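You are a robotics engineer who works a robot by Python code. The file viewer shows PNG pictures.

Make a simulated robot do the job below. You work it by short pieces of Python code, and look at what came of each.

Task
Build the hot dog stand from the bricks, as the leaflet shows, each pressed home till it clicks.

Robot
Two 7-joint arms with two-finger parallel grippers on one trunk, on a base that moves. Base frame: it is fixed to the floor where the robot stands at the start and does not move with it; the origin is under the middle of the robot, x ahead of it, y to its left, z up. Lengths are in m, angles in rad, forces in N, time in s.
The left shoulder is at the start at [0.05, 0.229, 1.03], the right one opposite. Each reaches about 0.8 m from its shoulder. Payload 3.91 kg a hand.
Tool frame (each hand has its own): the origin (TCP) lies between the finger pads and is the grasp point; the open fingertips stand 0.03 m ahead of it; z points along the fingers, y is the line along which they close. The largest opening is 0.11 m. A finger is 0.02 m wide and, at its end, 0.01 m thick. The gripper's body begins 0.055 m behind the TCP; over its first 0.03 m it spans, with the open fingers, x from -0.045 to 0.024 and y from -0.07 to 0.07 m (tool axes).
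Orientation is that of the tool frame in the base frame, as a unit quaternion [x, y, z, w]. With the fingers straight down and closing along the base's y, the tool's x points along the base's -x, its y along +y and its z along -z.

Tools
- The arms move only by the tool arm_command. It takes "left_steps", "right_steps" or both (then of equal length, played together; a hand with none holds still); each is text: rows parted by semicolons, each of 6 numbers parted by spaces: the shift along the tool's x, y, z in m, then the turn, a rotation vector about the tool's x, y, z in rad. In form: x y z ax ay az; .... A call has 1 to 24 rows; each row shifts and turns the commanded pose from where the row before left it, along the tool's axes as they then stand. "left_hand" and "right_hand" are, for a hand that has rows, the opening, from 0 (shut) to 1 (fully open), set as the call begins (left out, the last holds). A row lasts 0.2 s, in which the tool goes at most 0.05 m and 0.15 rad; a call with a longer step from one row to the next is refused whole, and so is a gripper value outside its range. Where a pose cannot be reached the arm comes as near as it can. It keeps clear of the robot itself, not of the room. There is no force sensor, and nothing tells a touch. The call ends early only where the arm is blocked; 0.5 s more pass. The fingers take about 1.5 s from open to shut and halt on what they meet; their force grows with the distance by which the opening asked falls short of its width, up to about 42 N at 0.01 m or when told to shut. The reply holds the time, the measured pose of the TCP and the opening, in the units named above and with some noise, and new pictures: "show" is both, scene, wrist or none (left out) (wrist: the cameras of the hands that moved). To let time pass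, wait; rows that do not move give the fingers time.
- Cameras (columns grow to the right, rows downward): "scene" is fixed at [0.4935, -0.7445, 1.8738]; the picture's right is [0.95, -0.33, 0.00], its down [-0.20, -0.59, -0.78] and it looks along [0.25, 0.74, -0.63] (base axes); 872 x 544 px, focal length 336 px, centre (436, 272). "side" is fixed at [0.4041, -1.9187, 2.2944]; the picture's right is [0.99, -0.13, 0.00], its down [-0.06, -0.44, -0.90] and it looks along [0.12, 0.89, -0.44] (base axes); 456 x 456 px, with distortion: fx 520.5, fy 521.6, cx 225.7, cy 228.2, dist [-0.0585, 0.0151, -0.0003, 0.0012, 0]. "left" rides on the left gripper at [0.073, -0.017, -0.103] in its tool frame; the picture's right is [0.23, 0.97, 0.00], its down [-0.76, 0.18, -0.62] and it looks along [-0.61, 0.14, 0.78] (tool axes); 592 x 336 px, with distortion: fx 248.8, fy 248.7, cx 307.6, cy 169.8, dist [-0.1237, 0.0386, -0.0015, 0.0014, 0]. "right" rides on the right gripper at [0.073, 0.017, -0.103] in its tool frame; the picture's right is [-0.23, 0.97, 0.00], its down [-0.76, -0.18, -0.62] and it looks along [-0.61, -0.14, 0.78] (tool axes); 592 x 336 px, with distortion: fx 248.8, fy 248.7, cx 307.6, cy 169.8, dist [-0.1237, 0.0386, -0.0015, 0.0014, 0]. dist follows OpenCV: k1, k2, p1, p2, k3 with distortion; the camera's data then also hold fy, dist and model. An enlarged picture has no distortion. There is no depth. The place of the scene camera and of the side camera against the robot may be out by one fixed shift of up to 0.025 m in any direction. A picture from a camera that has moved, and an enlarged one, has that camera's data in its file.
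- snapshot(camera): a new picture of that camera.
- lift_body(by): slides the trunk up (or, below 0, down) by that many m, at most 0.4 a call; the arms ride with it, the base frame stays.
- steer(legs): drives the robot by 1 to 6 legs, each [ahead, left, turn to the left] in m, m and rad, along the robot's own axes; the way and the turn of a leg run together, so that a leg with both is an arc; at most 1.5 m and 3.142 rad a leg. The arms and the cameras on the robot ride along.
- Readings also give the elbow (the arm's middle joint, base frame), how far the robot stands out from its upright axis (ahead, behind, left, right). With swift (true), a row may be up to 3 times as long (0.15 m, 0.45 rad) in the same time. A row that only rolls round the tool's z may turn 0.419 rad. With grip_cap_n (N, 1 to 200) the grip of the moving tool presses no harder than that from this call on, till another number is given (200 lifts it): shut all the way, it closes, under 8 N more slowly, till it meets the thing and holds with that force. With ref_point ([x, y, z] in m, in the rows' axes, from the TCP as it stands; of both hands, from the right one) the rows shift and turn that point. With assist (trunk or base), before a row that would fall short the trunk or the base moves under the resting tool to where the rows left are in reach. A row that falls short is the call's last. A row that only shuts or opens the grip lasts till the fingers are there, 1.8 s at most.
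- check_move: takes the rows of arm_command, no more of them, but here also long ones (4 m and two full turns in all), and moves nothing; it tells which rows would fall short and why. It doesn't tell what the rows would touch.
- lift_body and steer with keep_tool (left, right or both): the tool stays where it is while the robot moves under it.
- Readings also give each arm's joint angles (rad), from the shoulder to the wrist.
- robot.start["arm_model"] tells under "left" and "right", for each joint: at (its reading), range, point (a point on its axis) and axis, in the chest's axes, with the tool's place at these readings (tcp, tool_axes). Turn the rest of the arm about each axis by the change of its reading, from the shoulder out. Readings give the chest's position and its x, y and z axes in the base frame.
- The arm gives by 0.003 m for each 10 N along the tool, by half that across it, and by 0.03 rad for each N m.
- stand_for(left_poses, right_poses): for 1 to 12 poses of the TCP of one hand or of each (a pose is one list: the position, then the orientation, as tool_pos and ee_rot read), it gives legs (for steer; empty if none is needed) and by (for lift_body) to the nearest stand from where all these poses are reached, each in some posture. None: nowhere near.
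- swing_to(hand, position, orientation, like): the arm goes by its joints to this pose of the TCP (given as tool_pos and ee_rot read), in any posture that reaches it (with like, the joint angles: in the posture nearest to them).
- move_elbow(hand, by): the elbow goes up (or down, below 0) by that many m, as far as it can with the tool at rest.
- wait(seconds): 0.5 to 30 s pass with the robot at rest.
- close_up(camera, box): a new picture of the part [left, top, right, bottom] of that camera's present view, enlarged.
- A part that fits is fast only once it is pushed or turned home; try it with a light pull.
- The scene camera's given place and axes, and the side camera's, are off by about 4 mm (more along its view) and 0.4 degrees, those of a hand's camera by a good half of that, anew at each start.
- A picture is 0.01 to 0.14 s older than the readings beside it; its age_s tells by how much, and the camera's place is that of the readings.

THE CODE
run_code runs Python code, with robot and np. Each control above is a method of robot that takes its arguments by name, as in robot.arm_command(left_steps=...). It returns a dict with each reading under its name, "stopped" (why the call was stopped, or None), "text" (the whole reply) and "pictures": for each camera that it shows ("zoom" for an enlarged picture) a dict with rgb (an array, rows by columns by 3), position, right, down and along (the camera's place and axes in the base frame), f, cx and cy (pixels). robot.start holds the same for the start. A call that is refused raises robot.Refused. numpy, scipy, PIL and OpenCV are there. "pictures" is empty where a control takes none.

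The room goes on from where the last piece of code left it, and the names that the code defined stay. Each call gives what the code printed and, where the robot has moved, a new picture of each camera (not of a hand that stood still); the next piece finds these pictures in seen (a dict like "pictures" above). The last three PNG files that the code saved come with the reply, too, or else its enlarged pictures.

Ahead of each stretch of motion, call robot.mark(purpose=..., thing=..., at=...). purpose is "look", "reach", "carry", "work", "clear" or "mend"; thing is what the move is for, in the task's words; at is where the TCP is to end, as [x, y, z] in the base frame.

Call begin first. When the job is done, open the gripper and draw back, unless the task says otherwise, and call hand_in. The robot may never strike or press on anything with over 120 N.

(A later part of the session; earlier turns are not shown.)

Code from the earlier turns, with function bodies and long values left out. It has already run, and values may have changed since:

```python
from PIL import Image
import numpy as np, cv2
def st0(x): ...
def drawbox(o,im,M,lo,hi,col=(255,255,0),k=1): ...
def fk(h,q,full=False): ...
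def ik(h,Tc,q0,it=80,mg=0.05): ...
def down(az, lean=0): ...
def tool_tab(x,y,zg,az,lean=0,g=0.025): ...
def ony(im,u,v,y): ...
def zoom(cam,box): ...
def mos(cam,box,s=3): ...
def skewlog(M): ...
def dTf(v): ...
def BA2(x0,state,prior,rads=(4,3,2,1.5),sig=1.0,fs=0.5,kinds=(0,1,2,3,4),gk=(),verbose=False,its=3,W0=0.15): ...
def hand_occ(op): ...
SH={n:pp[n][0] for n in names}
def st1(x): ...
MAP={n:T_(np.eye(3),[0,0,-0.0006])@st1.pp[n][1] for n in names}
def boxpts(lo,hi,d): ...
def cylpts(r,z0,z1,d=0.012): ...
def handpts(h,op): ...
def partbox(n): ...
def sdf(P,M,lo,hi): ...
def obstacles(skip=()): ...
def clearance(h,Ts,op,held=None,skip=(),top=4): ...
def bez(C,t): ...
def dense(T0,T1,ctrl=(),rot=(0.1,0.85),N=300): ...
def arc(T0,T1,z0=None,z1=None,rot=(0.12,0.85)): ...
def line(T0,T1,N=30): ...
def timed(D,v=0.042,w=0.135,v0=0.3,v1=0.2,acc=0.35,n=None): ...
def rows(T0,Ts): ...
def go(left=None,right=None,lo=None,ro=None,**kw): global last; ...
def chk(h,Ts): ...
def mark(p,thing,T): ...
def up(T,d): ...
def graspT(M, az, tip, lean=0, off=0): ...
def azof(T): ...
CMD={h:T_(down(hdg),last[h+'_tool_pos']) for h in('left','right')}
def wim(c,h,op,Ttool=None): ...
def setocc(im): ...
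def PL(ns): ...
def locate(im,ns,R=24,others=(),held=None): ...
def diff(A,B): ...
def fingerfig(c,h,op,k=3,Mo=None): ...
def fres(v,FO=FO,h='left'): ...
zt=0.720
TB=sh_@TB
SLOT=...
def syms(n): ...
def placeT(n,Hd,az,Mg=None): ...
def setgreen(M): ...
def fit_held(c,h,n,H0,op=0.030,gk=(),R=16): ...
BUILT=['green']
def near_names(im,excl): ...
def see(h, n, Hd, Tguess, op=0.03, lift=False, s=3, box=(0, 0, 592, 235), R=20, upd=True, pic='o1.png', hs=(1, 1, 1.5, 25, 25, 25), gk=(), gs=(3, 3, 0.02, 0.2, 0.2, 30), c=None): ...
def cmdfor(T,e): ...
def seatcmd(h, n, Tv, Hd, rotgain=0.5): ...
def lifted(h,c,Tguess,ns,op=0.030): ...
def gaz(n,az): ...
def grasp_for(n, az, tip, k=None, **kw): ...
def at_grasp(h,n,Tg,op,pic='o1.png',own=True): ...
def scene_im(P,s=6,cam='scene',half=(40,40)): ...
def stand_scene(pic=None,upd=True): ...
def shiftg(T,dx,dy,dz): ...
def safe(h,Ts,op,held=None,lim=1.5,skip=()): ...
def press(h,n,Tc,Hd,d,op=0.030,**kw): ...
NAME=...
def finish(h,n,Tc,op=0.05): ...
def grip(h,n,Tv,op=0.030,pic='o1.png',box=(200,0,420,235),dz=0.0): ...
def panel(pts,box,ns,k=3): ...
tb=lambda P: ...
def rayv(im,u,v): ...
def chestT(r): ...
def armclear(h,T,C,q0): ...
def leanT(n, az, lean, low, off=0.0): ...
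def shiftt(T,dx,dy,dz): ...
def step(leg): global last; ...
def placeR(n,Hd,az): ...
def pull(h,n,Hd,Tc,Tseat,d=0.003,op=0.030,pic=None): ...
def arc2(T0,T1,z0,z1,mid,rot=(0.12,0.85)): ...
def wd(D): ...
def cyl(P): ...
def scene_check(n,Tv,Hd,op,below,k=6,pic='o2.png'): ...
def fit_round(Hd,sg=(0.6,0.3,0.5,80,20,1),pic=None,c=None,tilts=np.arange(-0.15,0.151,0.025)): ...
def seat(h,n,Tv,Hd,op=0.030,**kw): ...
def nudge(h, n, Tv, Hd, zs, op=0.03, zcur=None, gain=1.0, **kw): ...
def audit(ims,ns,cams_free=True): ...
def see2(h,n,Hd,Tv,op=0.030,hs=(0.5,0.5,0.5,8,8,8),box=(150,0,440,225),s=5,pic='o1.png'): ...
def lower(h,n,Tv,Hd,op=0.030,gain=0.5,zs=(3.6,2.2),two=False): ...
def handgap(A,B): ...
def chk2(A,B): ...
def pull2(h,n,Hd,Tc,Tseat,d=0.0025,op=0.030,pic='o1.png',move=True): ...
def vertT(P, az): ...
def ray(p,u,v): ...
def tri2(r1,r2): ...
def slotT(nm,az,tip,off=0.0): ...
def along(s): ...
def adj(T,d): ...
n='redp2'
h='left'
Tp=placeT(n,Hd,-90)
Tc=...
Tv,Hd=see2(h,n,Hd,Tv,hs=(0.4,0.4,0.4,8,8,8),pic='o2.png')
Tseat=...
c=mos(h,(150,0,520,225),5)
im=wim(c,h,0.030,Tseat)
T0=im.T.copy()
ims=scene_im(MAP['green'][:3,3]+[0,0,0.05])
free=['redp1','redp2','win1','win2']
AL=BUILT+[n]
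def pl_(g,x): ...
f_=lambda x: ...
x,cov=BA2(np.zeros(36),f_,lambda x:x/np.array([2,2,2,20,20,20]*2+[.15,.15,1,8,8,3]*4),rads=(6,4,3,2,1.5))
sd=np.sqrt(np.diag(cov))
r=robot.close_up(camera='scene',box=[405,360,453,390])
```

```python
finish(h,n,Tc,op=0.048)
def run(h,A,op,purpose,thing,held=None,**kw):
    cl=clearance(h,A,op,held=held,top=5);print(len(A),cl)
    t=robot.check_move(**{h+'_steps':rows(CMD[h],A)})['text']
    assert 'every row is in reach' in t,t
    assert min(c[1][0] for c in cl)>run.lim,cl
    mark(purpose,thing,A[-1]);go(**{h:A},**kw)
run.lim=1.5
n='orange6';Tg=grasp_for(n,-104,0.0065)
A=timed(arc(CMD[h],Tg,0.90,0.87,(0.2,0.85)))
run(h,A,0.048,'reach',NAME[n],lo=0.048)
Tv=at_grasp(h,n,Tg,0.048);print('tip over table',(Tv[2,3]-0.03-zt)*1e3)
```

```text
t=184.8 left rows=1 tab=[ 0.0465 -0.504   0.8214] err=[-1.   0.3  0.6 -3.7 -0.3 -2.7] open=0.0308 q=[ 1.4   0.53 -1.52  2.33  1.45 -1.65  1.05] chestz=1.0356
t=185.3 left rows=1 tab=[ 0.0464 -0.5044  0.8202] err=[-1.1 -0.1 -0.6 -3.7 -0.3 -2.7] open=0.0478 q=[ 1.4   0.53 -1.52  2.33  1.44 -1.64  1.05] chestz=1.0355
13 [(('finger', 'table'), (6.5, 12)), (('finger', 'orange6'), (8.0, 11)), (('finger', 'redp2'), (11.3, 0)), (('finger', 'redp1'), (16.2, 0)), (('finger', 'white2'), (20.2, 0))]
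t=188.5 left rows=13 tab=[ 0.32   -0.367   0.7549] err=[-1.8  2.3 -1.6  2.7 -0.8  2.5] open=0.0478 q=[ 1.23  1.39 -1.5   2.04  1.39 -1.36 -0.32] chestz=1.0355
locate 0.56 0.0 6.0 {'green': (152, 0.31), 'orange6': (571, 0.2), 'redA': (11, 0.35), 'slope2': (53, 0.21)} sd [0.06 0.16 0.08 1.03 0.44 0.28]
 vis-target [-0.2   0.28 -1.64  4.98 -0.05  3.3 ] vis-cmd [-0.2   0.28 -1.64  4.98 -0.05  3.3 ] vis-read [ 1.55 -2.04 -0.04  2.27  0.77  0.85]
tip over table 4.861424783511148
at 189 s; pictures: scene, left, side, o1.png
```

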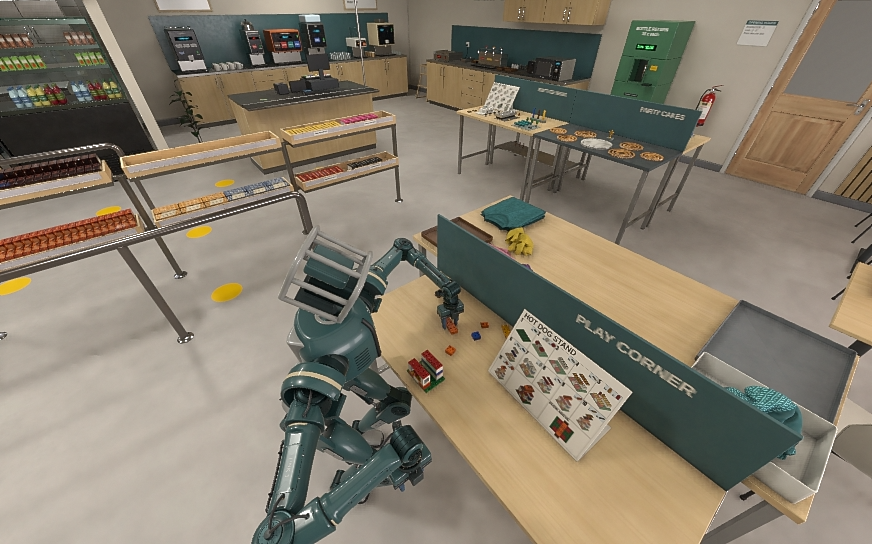

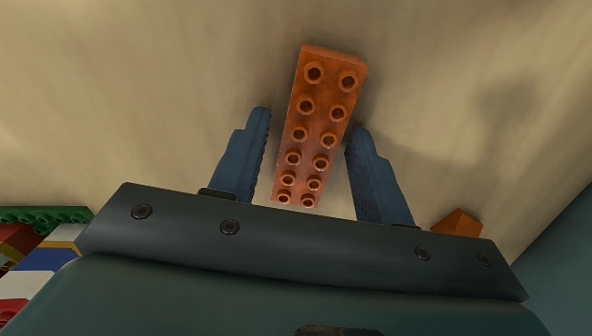

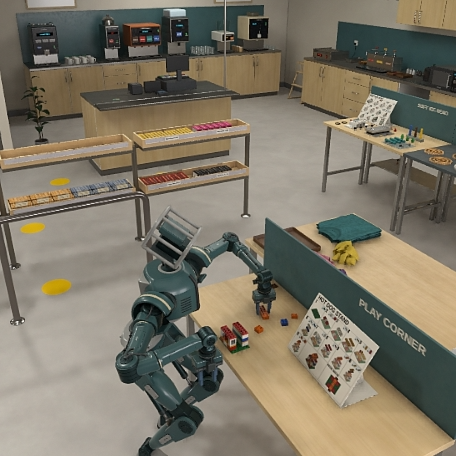

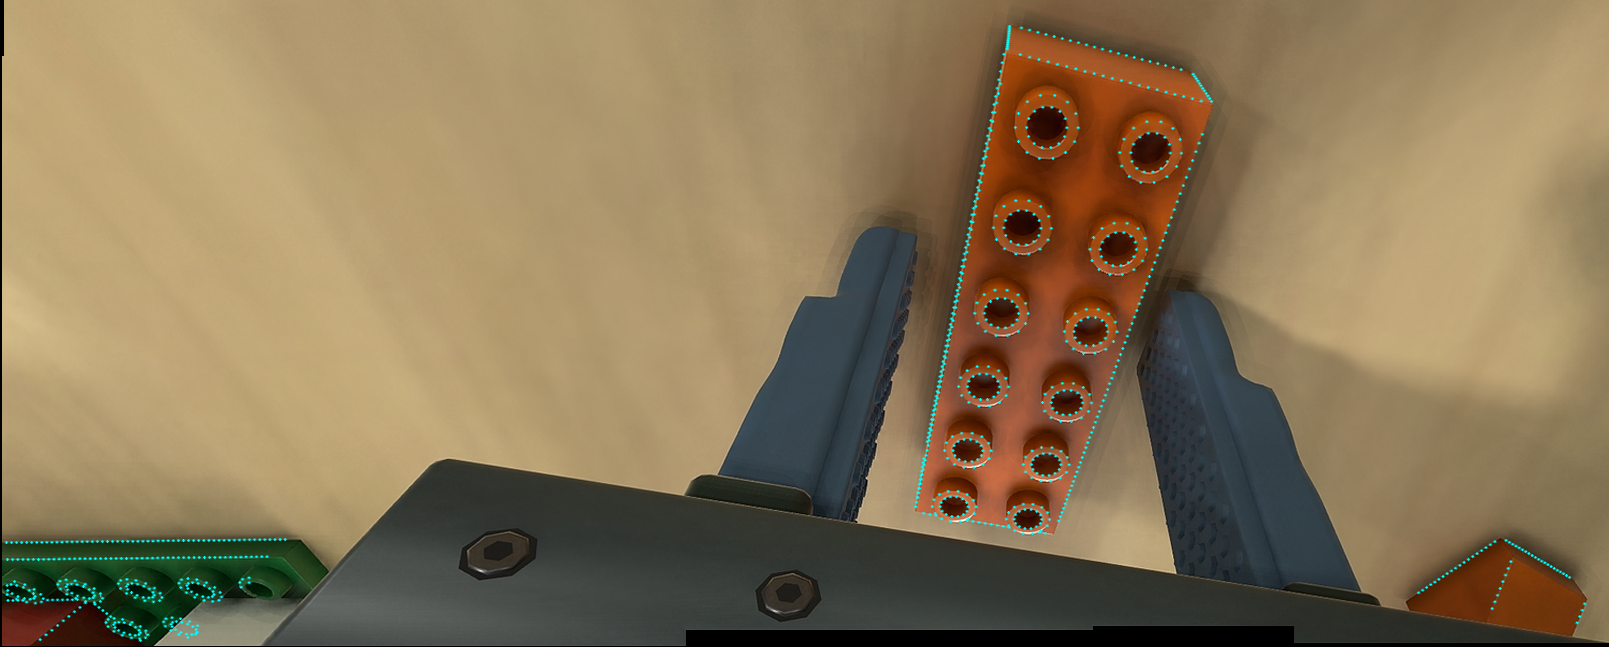

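```python
Hd=grip(h,n,Tv,pic='o2.png');stand_scene()
Tp=placeT(n,Hd,0);print(tb(Tp[:3,3]),azof(Tp))
A=timed(arc(CMD[h],up(Tp,0.0085),0.89,0.93,(0.12,0.85)));print(np.round(wd(A),3))
run(h,A,0.031,'carry',NAME[n],held=(n,Hd))
Tv,Hd=see(h,n,Hd,up(Tp,0.008),pic=None)
Tv,Hd=see2(h,n,Hd,Tv,hs=(0.3,0.3,0.3,5,5,5),pic='o1.png')
```

```text
t=189.3 left rows=1 tab=[ 0.32   -0.3669  0.7554] err=[-1.7  2.4 -1.1  2.7 -0.8  2.5] open=0.03 q=[ 1.23  1.39 -1.5   2.04  1.39 -1.36 -0.32] chestz=1.0355
held orange6 0.68 -4.0 -2.0 {(0, 0): (474, 0.22)} pos [-0.49 -0.18 35.56] zaxis [    5.2     0.5 -1000. ] xaxis [-1000.     -4.     -5.2] sd [0.07 0.05 0.09 2.49 1.63 0.87]
 vs before grip [ 0.1  -0.48 -0.7  -1.65 -0.41 -0.72]
stand by scene camera [-0.27 -0.18 -1.69] {'green': (397, 0.26), 'white22': (64, 0.32), 'redB': (116, 0.21), 'redA': (65, 0.31), 'white1': (206, 0.21), 'yel1': (179, 0.33), 'yel2': (197, 0.22), 'redR': (68, 0.54), 'blue': (206, 0.28), 'white2': (206, 0.43), 'win1': (136, 0.15), 'win2': (75, 0.3), 'redp1': (425, 0.55), 'redp2': (430, 0.29)}
[ 0.0794 -0.5042  0.8324] 0.7720731871743722
[0.35  0.344 0.336 0.328 0.32  0.312 0.304 0.297 0.292 0.287 0.284 0.282 0.282 0.282 0.284 0.285 0.284 0.283 0.283]
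19 [(('held', 'redp1'), (4.2, 18)), (('held', 'redp2'), (4.2, 18)), (('held', 'white2'), (10.6, 18)), (('finger', 'redp2'), (11.2, 18)), (('finger', 'redp1'), (11.6, 18))]
t=193.5 left rows=19 tab=[ 0.0779 -0.5027  0.8392] err=[-1.5  1.6 -1.7 -5.4  1.7  3.7] open=0.03 q=[ 1.48  0.64 -1.51  2.32  1.53 -1.62  2.52] chestz=1.035
see 0.58 -4.0 -2.0 0.7 -1.0 0.0 {'green': (258, 0.28), 'white22': (67, 0.13), 'redB': (54, 0.27), 'redA': (58, 0.26), 'white1': (70, 0.17), 'yel1': (44, 0.43), 'yel2': (148, 0.2), 'redR': (52, 0.5), 'blue': (46, 0.43), 'white2': (35, 0.35), 'win1': (73, 0.13), 'win2': (72, 0.15), 'redp1': (72, 0.49), 'redp2': (374, 0.24), 'orange6': (463, 0.22), 'orange22': (21, 0.25)}
 stand moved [-0.21  0.04  0.    0.01  0.01 -1.1 ] sd [0.84 0.42 0.02 0.2  0.2  5.76] | vis-cmd [ 0.53  1.58 -1.23 -5.62  3.89  3.22] vis-read [ 2.05 -0.01  0.43 -0.25  2.23 -0.51]
 slip in hand [ 0.   -0.03  0.11  0.96  1.92  0.46] | PIECE-SEAT (table axes) [ 0.36  1.14  7.38 -4.68  5.83  4.77]
 both cameras: slip [ 0.02 -0.   -0.09 -0.98 -0.53 -0.49] fit (465, 0.25) (247, 0.41) | PIECE-SEAT [ 0.41  1.11  7.31 -5.54  5.39  4.04]
at 194 s; pictures: scene, left, side, o2.png, o1.png
```

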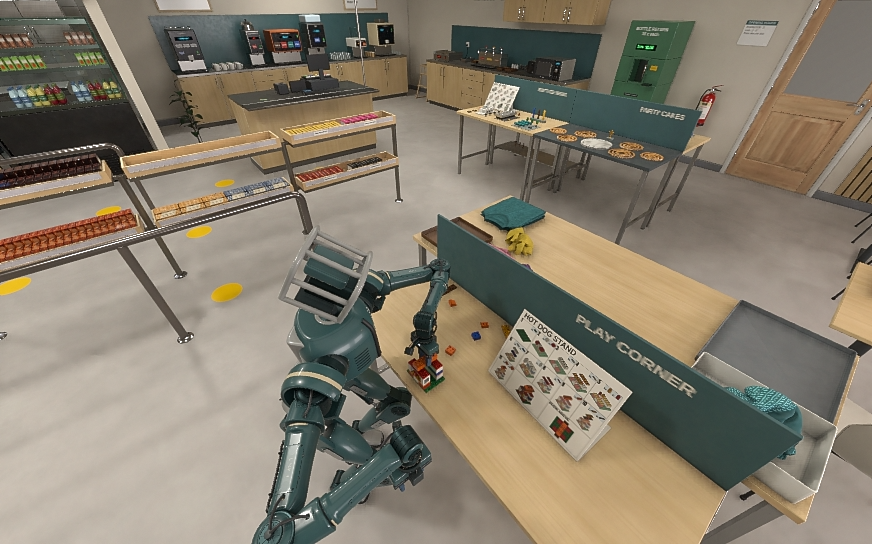

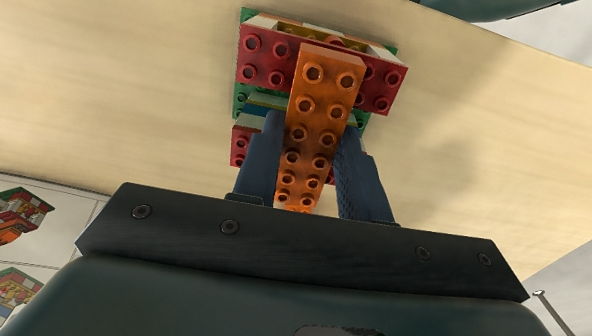

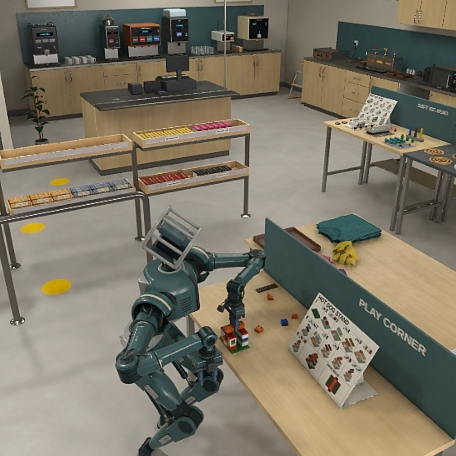

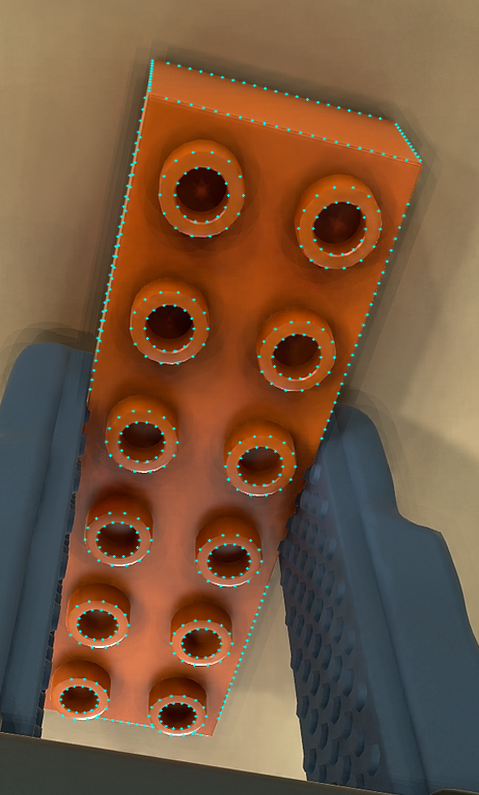

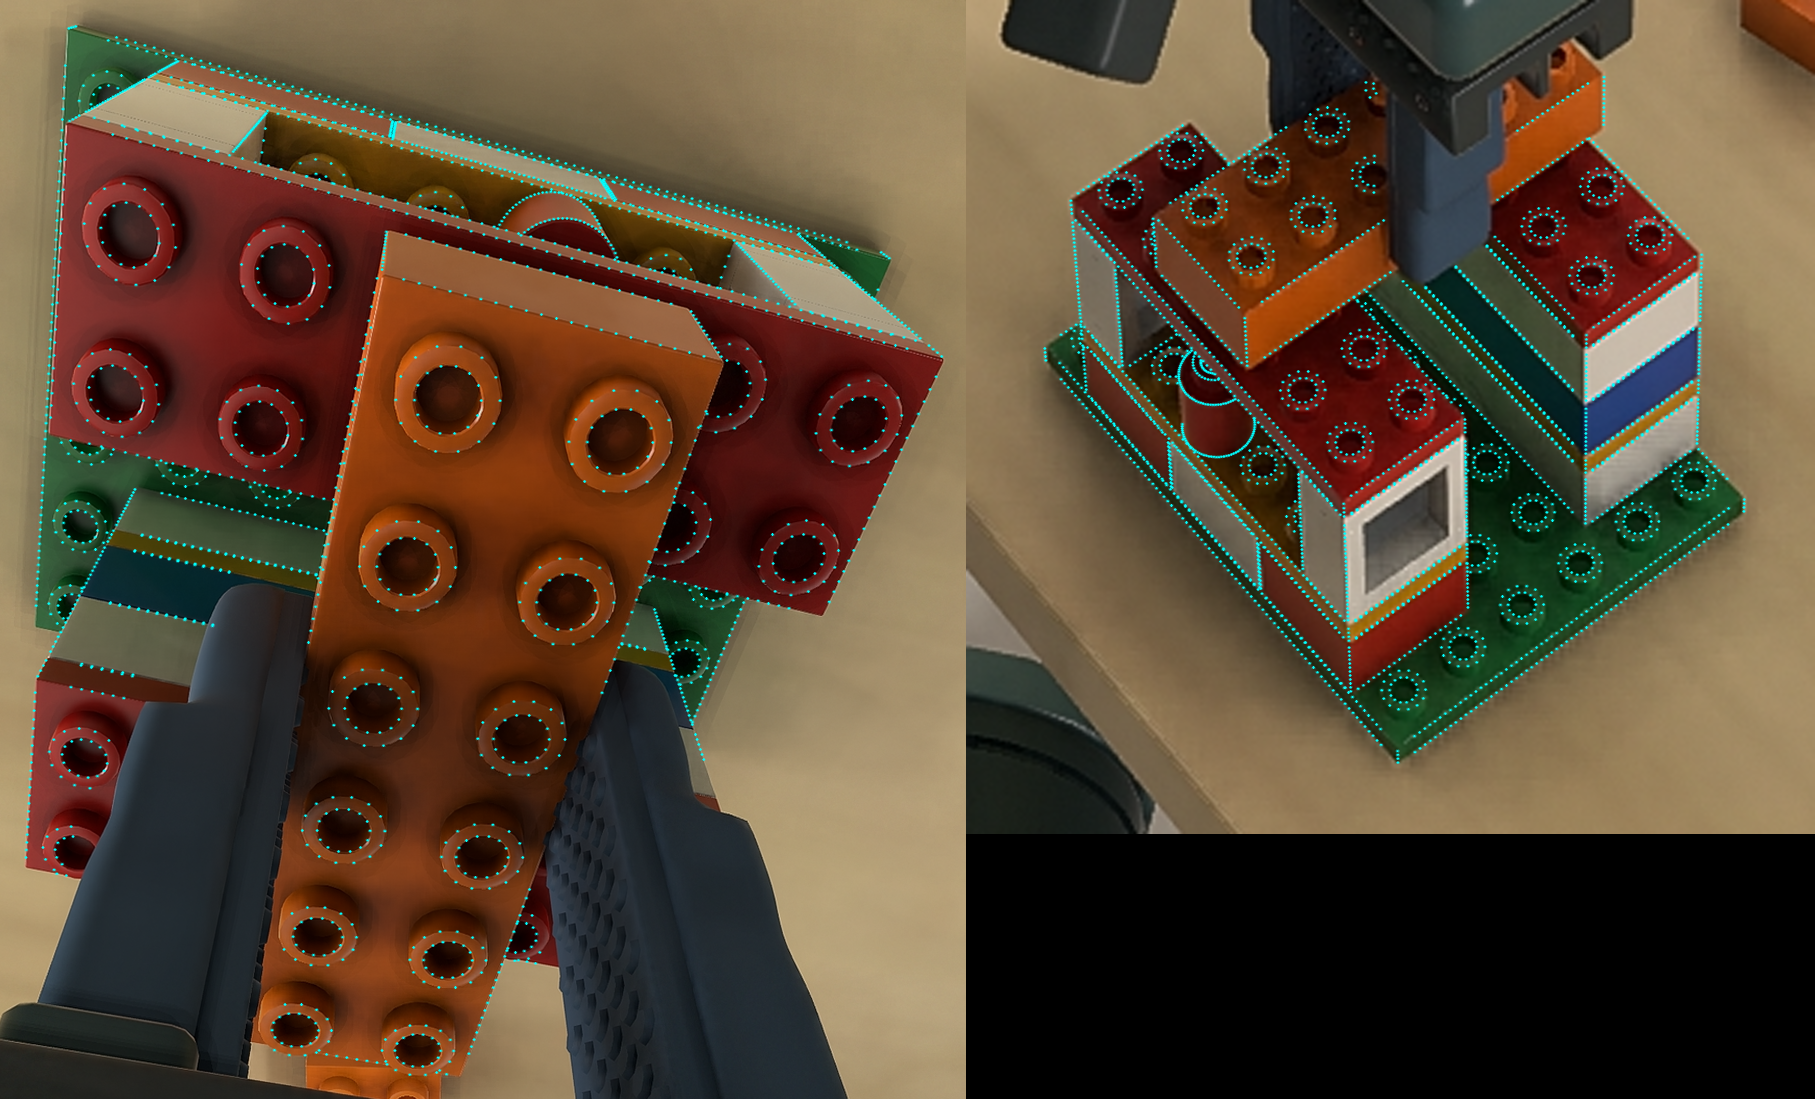

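```python
def settle(gain=0.6,z1=(6.2,5.1),op=0.030):
    global Tc,Tv,Hd
    mark('work',NAME[n],Tp)
    Tc,Tv,Hd=nudge(h,n,Tv,Hd,list(z1),gain=gain,op=op,pic=None)
    Tv,Hd=see2(h,n,Hd,Tv,op=op,hs=(0.3,0.3,0.3,5,5,5),pic=None)
    r_=np.hypot(*see.e[:2])
    if r_<0.75:
        Tc,Tv,Hd=lower(h,n,Tv,Hd,op=op,gain=0.7,zs=(4.9,3.6,2.3) if r_>0.4 else (3.6,2.3),two=True)
    Image.fromarray(robot.close_up(camera='scene',box=[395,335,465,395])['pictures']['zoom']['rgb']).save('o2.png')
settle(0.6)
```

```text
t=194.3 left rows=2 tab=[ 0.078  -0.5039  0.8386] err=[-1.2  1.  -0.1 -3.7 -0.6  3.8] open=0.03 q=[ 1.48  0.63 -1.51  2.32  1.52 -1.62  2.52] chestz=1.035
see 0.59 0.0 0.0 0.71 0.0 0.0 {'green': (268, 0.32), 'white22': (67, 0.13), 'redB': (54, 0.3), 'redA': (58, 0.33), 'white1': (67, 0.15), 'yel1': (40, 0.38), 'yel2': (148, 0.22), 'redR': (50, 0.55), 'blue': (43, 0.4), 'white2': (31, 0.33), 'win1': (73, 0.13), 'win2': (72, 0.13), 'redp1': (69, 0.62), 'redp2': (398, 0.26), 'orange6': (458, 0.23)}
 stand moved [ 0.63 -0.52 -0.    0.    0.01 -2.64] sd [1.71 1.67 0.02 0.2  0.2  7.64] | vis-cmd [-0.06  0.5  -0.5  -7.07  3.46  1.8 ] vis-read [ 1.11 -0.55 -0.45 -3.34  4.1  -2.02]
 slip in hand [-0.01 -0.01  0.07  0.48  0.21  0.43] | PIECE-SEAT (table axes) [ 0.06 -0.03  5.88 -6.62  5.07  3.51]
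 both cameras: slip [ 0.02  0.   -0.09 -0.76 -0.41 -0.37] fit (464, 0.26) (253, 0.38) | PIECE-SEAT [ 0.11 -0.05  5.77 -7.08  4.78  2.87]
t=194.9 left rows=2 tab=[ 0.0776 -0.5038  0.8364] err=[-1.5  1.1  1.2 -2.1 -2.9  3.8] open=0.03 q=[ 1.48  0.63 -1.51  2.32  1.51 -1.62  2.52] chestz=1.0351
see 0.6 2.0 2.0 0.71 0.0 0.0 {'green': (262, 0.26), 'white22': (67, 0.14), 'redB': (55, 0.32), 'redA': (57, 0.32), 'white1': (56, 0.16), 'yel1': (30, 0.4), 'yel2': (150, 0.24), 'redR': (50, 0.56), 'blue': (43, 0.43), 'white2': (31, 0.44), 'win1': (74, 0.12), 'win2': (72, 0.15), 'redp1': (77, 0.43), 'redp2': (398, 0.27), 'orange6': (463, 0.22)}
 stand moved [ 0.82 -0.51 -0.    0.    0.   -1.36] sd [1.71 1.67 0.02 0.2  0.2  7.64] | vis-cmd [-0.74 -0.48  1.   -5.55  3.72 -0.89] vis-read [ 0.76 -1.53 -0.21 -3.46  6.66 -4.71]
 slip in hand [-0.01  0.    0.07  0.81  0.44  0.43] | PIECE-SEAT (table axes) [-0.2  -0.1   3.9  -5.04  5.35  2.25]
 both cameras: slip [-0.   -0.    0.   -0.12  0.   -0.08] fit (466, 0.28) (246, 0.36) | PIECE-SEAT [-0.15 -0.07  3.78 -6.87  5.1   1.37]
at 195 s; pictures: scene, left, side, o2.png
```

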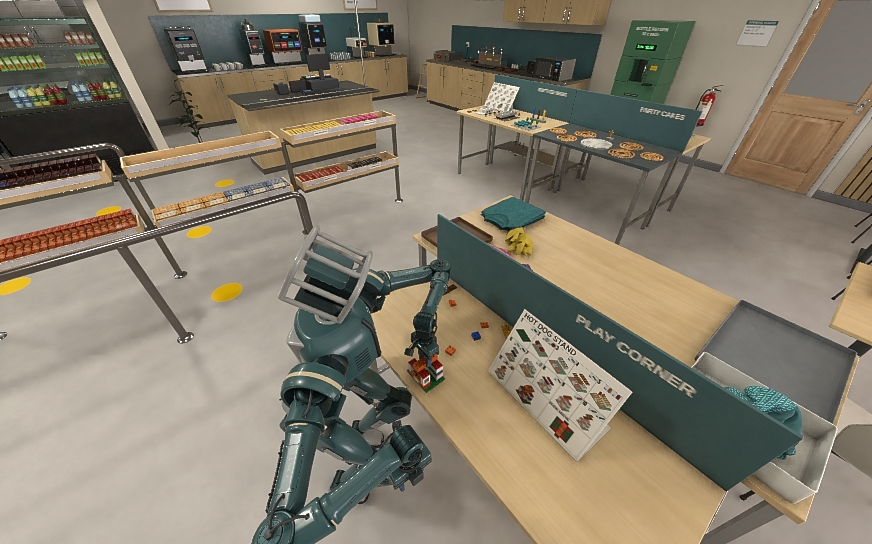

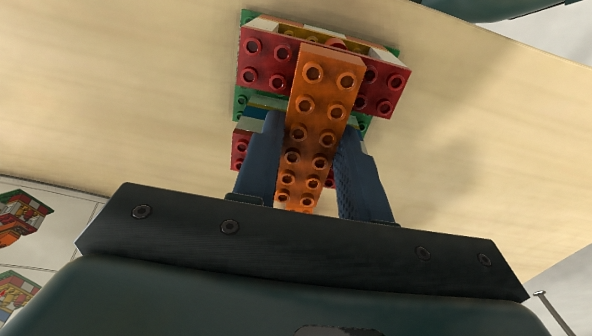

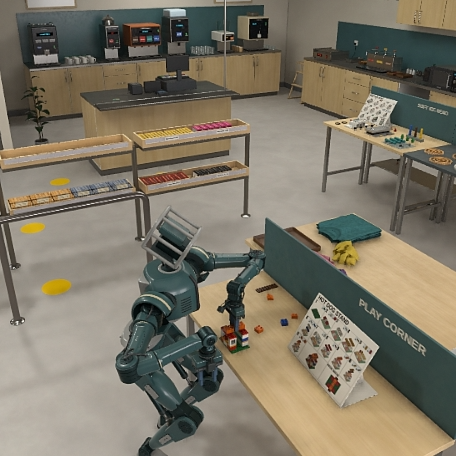

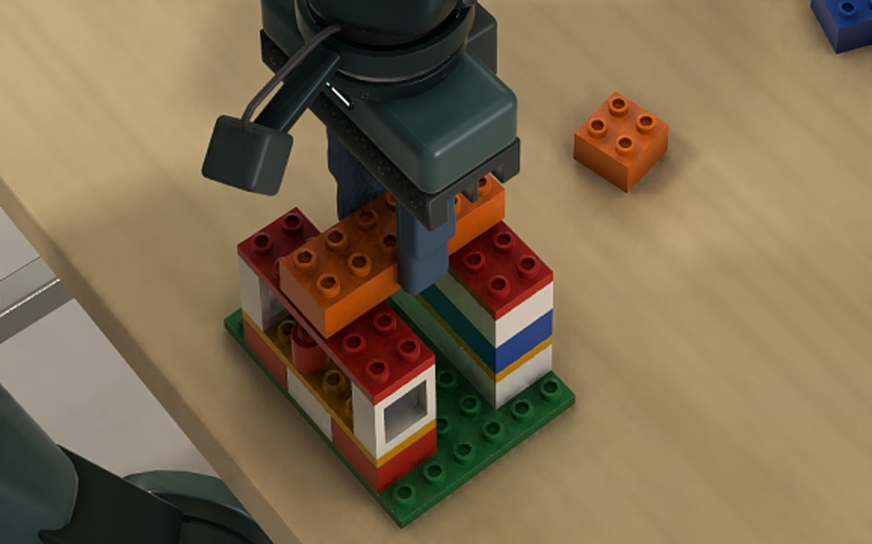

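```python
Tv,Hd=press(h,n,Tc,Hd,0.0115,pic=None)
Tv,Hd=see2(h,n,Hd,Tv,hs=(0.4,0.4,0.4,8,8,8),pic='o2.png')
if see.e[2]<0.3 and max(abs(see.e[3]),abs(see.e[4]))<9:
    Tseat=Tv.copy();e=pull2(h,n,Hd,Tc,Tseat,d=0.003);print(pull2.ok,pull2.rise)
```

```text
t=196.1 left rows=4 tab=[ 0.0778 -0.5045  0.831 ] err=[-1.3  0.4  9.6 -2.4 -4.9  1.8] open=0.03 q=[ 1.46  0.63 -1.52  2.31  1.5  -1.62  2.51] chestz=1.0346
see 0.62 2.0 2.0 0.69 0.0 0.0 {'green': (231, 0.3), 'white22': (67, 0.18), 'redB': (56, 0.31), 'redA': (58, 0.4), 'white1': (58, 0.16), 'yel1': (29, 0.26), 'yel2': (155, 0.29), 'redR': (50, 0.61), 'blue': (40, 0.42), 'white2': (28, 0.48), 'win1': (73, 0.16), 'win2': (72, 0.16), 'redp1': (58, 0.45), 'redp2': (388, 0.28), 'orange6': (464, 0.25), 'orange22': (9, 0.29)}
 stand moved [-0.88 -0.67 -0.    0.    0.    4.53] sd [0.86 1.54 0.02 0.2  0.2  5.8 ] | vis-cmd [-1.42  0.21 11.12 -2.14  1.4   2.19] vis-read [-0.09 -0.14  1.5   0.29  6.32  0.34]
 slip in hand [ 0.04  0.03  0.04  1.49 -0.99  0.57] | PIECE-SEAT (table axes) [-0.07 -0.13  0.19 -1.08  1.6   0.86]
 both cameras: slip [ 0.03 -0.   -0.09 -1.07 -0.87 -0.48] fit (467, 0.29) (240, 0.3) | PIECE-SEAT [-0.02 -0.12  0.12 -2.57  0.77  0.27]
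t=197.2 left rows=4 tab=[ 0.079  -0.5038  0.834 ] err=[-0.1  1.1 -1.9  1.2  4.6  1.8] open=0.03 q=[ 1.5   0.64 -1.54  2.31  1.52 -1.6   2.51] chestz=1.0358
PULL: stand shift in picture 0.62 0.0 0.0 [ 0.07  0.05  0.    0.36 -0.87 -0.21] piece-seat [-0.07 -0.12  0.21 -0.54  1.67  1.13] slip [-0.02 -0.    0.09  1.17  0.53  0.65] {(0, 0): (249, 0.33), (0, 1): (67, 0.16), (0, 2): (56, 0.23), (0, 3): (58, 0.33), (0, 4): (57, 0.23), (0, 5): (30, 0.37), (0, 6): (152, 0.26), (0, 8): (53, 0.57), (0, 9): (41, 0.39), (0, 10): (26, 0.49), (0, 11): (73, 0.16), (0, 12): (72, 0.13), (0, 13): (78, 0.44), (0, 14): (383, 0.28), (0, 15): (466, 0.27)}
lift [0.3905 0.0015] {(0, 0): (22, 0.37)} hand vs seated [-0.27  0.32  1.35  0.55  0.88  0.81] vis-cmd [-1.66  0.56 -2.01 -2.03  2.32  2.88]
True 1.345782084534508
at 197 s; pictures: scene, side, o2.png, o1.png
```

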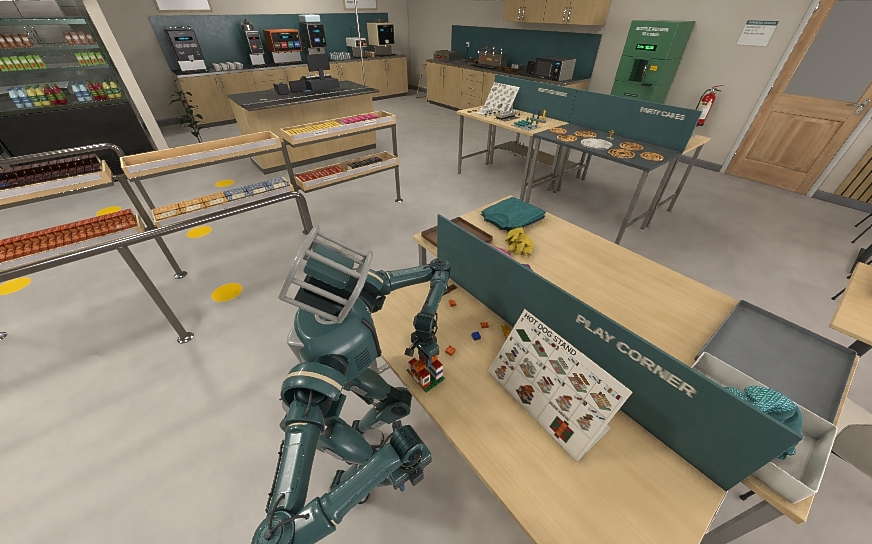

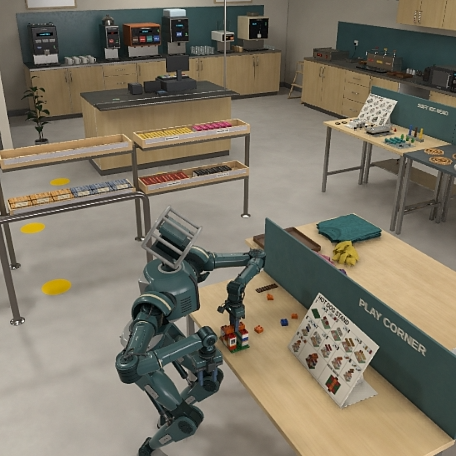

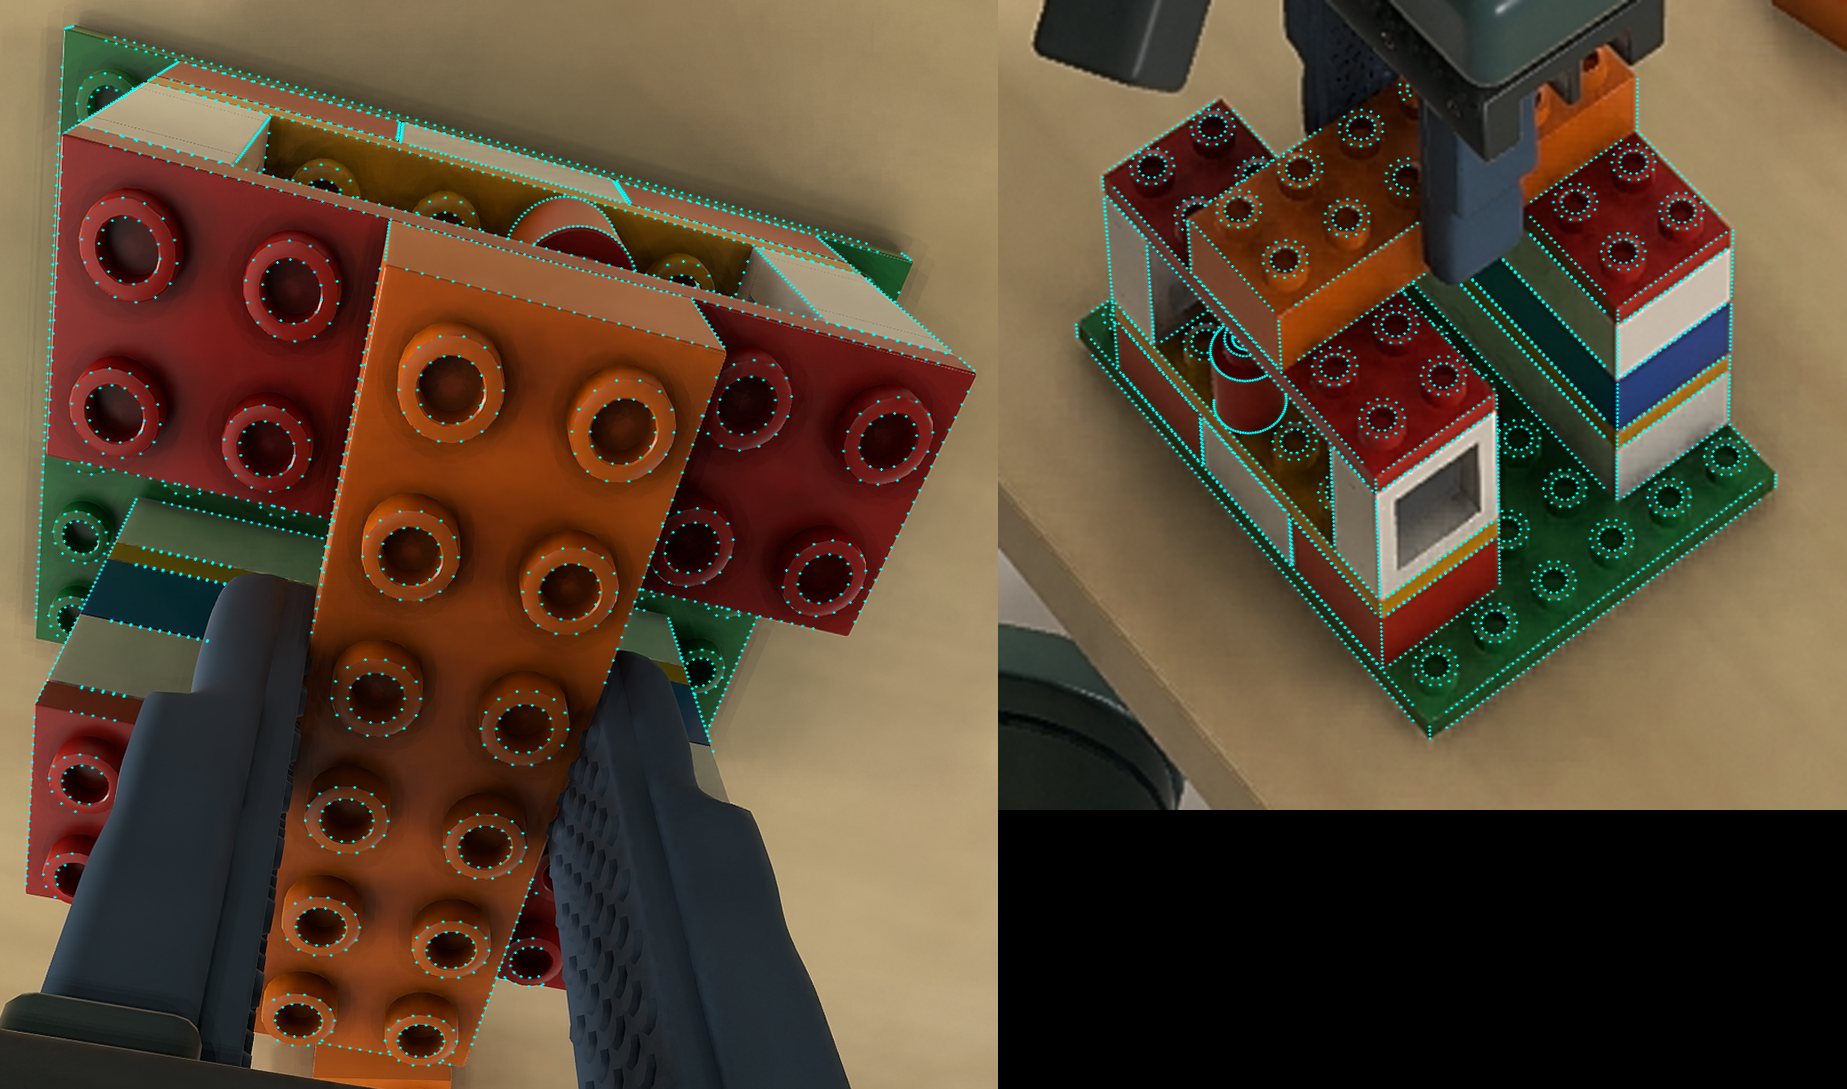

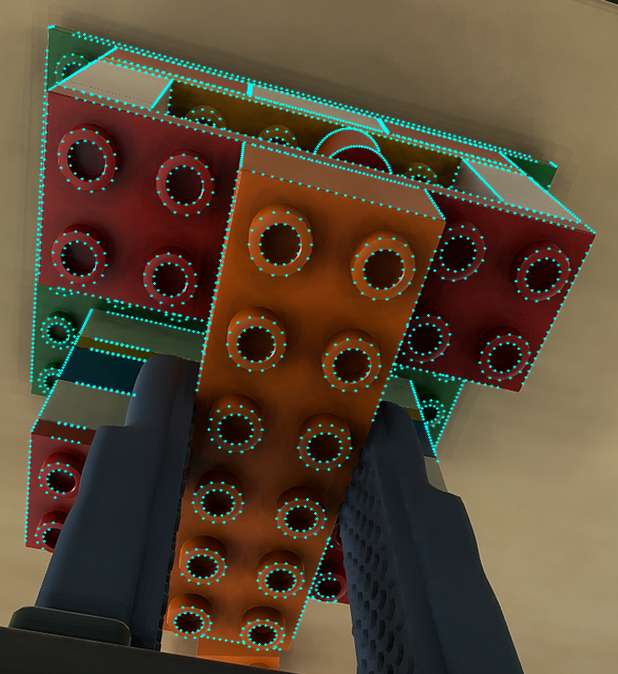

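```python
finish(h,n,Tc,op=0.048)
n='brown';Tg=grasp_for(n,0,0.003)
A=timed(arc(CMD[h],Tg,0.93,0.87,(0.2,0.85)));print(np.round(wd(A),3))
run(h,A,0.048,'reach',NAME[n],lo=0.048)
Tv=at_grasp(h,n,Tg,0.048);print('tip over table',(Tv[2,3]-0.03-zt)*1e3);stand_scene('o2.png')
```

```text
t=197.8 left rows=1 tab=[ 0.0786 -0.5021  0.8331] err=[-0.4  2.8  0.2  0.2 -1.3  3.8] open=0.03 q=[ 1.49  0.63 -1.55  2.32  1.51 -1.59  2.52] chestz=1.036
t=198.6 left rows=1 tab=[ 0.0785 -0.502   0.8333] err=[-0.5  2.8  0.4 -1.8 -1.   3.8] open=0.0483 q=[ 1.49  0.63 -1.55  2.32  1.51 -1.59  2.52] chestz=1.0359
[0.283 0.282 0.272 0.265 0.262 0.264 0.272 0.285 0.303 0.324 0.349 0.375 0.403 0.432 0.452 0.461 0.465 0.467]
18 [(('finger', 'table'), (3.0, 17)), (('finger', 'orange6'), (7.9, 0)), (('finger', 'brown'), (8.0, 17)), (('finger', 'redp1'), (20.8, 0)), (('finger', 'redp2'), (21.6, 0))]
t=202.6 left rows=18 tab=[ 0.4604 -0.1743  0.7518] err=[-1.4  0.7 -1.2  4.3  1.3  0.2] open=0.0483 q=[ 1.19  1.68 -1.52  1.54  1.62 -1.24  0.68] chestz=1.0323
locate 0.54 -4.0 8.0 {'brown': (622, 0.25), 'slope1': (140, 0.23)} sd [0.25 0.16 0.06 1.12 1.61 0.98]
 vis-target [-0.72  0.31 -1.65  6.32  6.97  1.39] vis-cmd [-0.72  0.31 -1.65  6.32  6.97  1.39] vis-read [ 0.72 -0.36 -0.45  2.04  5.67  1.18]
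tip over table 1.3521899776106627
stand by scene camera [-0.97  1.44  2.54] {'green': (387, 0.27), 'white22': (65, 0.32), 'redB': (117, 0.2), 'redA': (65, 0.37), 'white1': (154, 0.16), 'yel1': (127, 0.35), 'yel2': (200, 0.25), 'redR': (73, 0.7), 'blue': (139, 0.27), 'white2': (140, 0.43), 'win1': (136, 0.2), 'win2': (74, 0.2), 'redp1': (256, 0.45), 'redp2': (316, 0.31), 'orange6': (442, 0.35)}
at 203 s; pictures: scene, left, side, o1.png, o2.png
```

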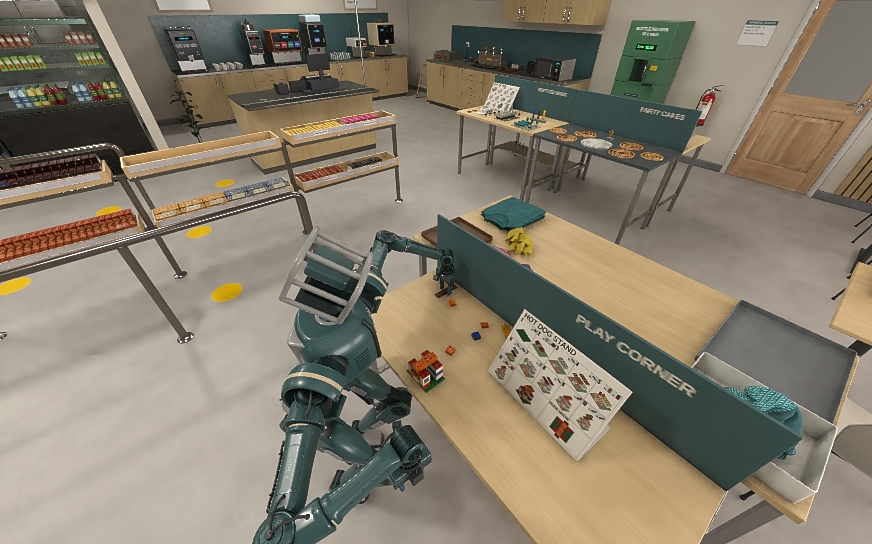

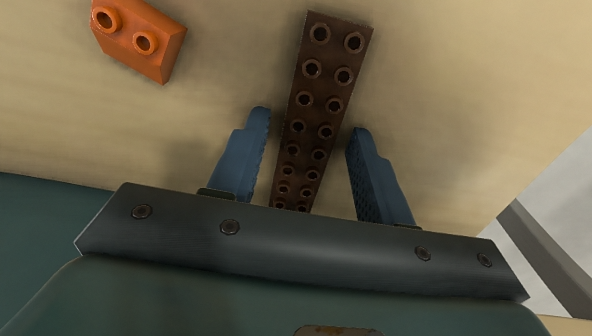

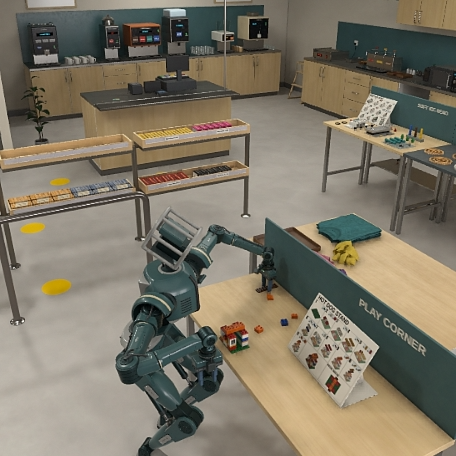

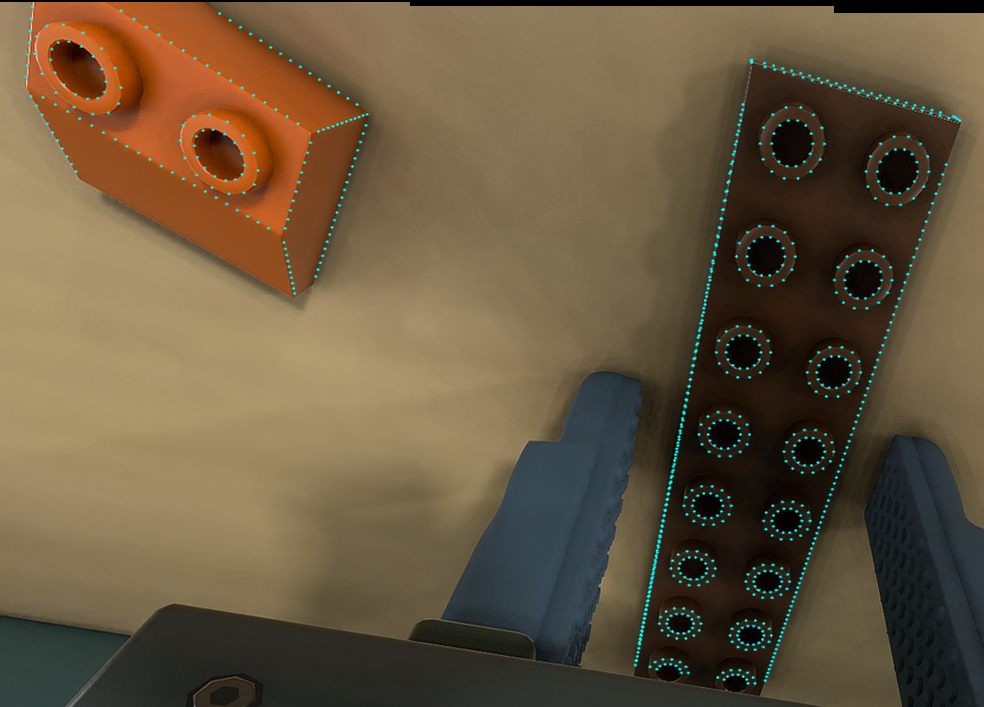

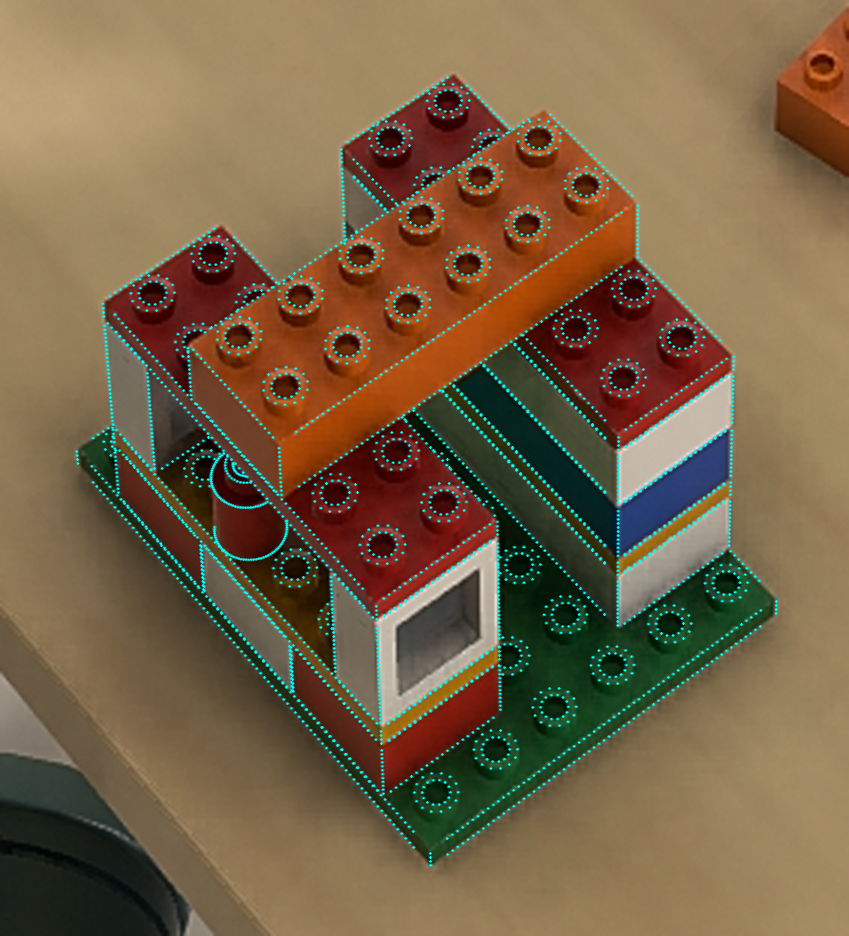

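```python
Hd=grip(h,n,Tv,pic='o2.png',dz=-0.0004)
Tp=placeT(n,Hd,0);print(tb(Tp[:3,3]),azof(Tp))
A=timed(arc(CMD[h],up(Tp,0.009),0.88,0.94,(0.12,0.85)));print(np.round(wd(A),3))
run(h,A,0.031,'carry',NAME[n],held=(n,Hd))
Tv,Hd=see(h,n,Hd,up(Tp,0.008),pic=None)
Tv,Hd=see2(h,n,Hd,Tv,hs=(0.3,0.3,0.3,5,5,5),pic='o1.png')
```

```text
t=203.8 left rows=2 tab=[ 0.4602 -0.1749  0.7504] err=[-1.6 -0.  -2.2  6.6  2.9  2.5] open=0.0304 q=[ 1.19  1.67 -1.52  1.54  1.62 -1.25  0.68] chestz=1.0323
held brown 0.6 4.0 -8.0 {(0, 0): (554, 0.25)} pos [-0.31 -0.19 31.98] zaxis [    6.3     6.2 -1000. ] xaxis [-1000.     -2.     -6.3] sd [0.05 0.05 0.09 4.31 1.86 0.66]
 vs before grip [-0.63  0.33 -1.03  0.13  0.63 -0.59]
[ 0.0794 -0.5038  0.848 ] 0.7685292257985082
[0.464 0.457 0.439 0.413 0.385 0.358 0.333 0.311 0.293 0.278 0.269 0.265 0.266 0.273 0.281 0.285 0.284 0.284]
18 [(('held', 'orange6'), (4.7, 17)), (('finger', 'orange6'), (6.5, 17)), (('held', 'table'), (18.6, 0)), (('finger', 'table'), (21.1, 0)), (('held', 'divider'), (21.3, 0))]
t=208.0 left rows=18 tab=[ 0.0778 -0.5024  0.8566] err=[-1.6  1.4 -0.4 -4.5  3.5 -0.5] open=0.0304 q=[ 1.48  0.63 -1.42  2.31  1.59 -1.68  2.52] chestz=1.032
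see 0.57 -4.0 2.0 0.66 0.0 0.0 {'green': (273, 0.45), 'white22': (15, 0.15), 'redB': (54, 0.29), 'redA': (13, 0.14), 'white1': (66, 0.26), 'yel1': (55, 0.41), 'yel2': (61, 0.23), 'blue': (59, 0.28), 'white2': (46, 0.35), 'win1': (73, 0.17), 'win2': (49, 0.16), 'redp1': (80, 0.34), 'redp2': (319, 0.33), 'orange6': (72, 0.24), 'brown': (537, 0.21)}
 stand moved [ 0.88 -1.29 -0.    0.01  0.01 -1.28] sd [1.71 1.67 0.02 0.2  0.2  7.65] | vis-cmd [-1.02  0.59 -0.59 -7.01  9.49  0.38] vis-read [ 0.59 -0.81 -0.21 -2.52  6.02  0.86]
 slip in hand [-0.11 -0.08  0.27  2.69  4.14  1.03] | PIECE-SEAT (table axes) [-0.15  1.17  8.68 -4.36 13.68  2.67]
 both cameras: slip [ 0.02  0.03 -0.11 -0.23 -1.57 -0.49] fit (584, 0.22) (295, 0.44) | PIECE-SEAT [-0.1   1.12  8.6  -3.44 11.94  2.  ]
at 208 s; pictures: scene, left, side, o2.png, o1.png
```

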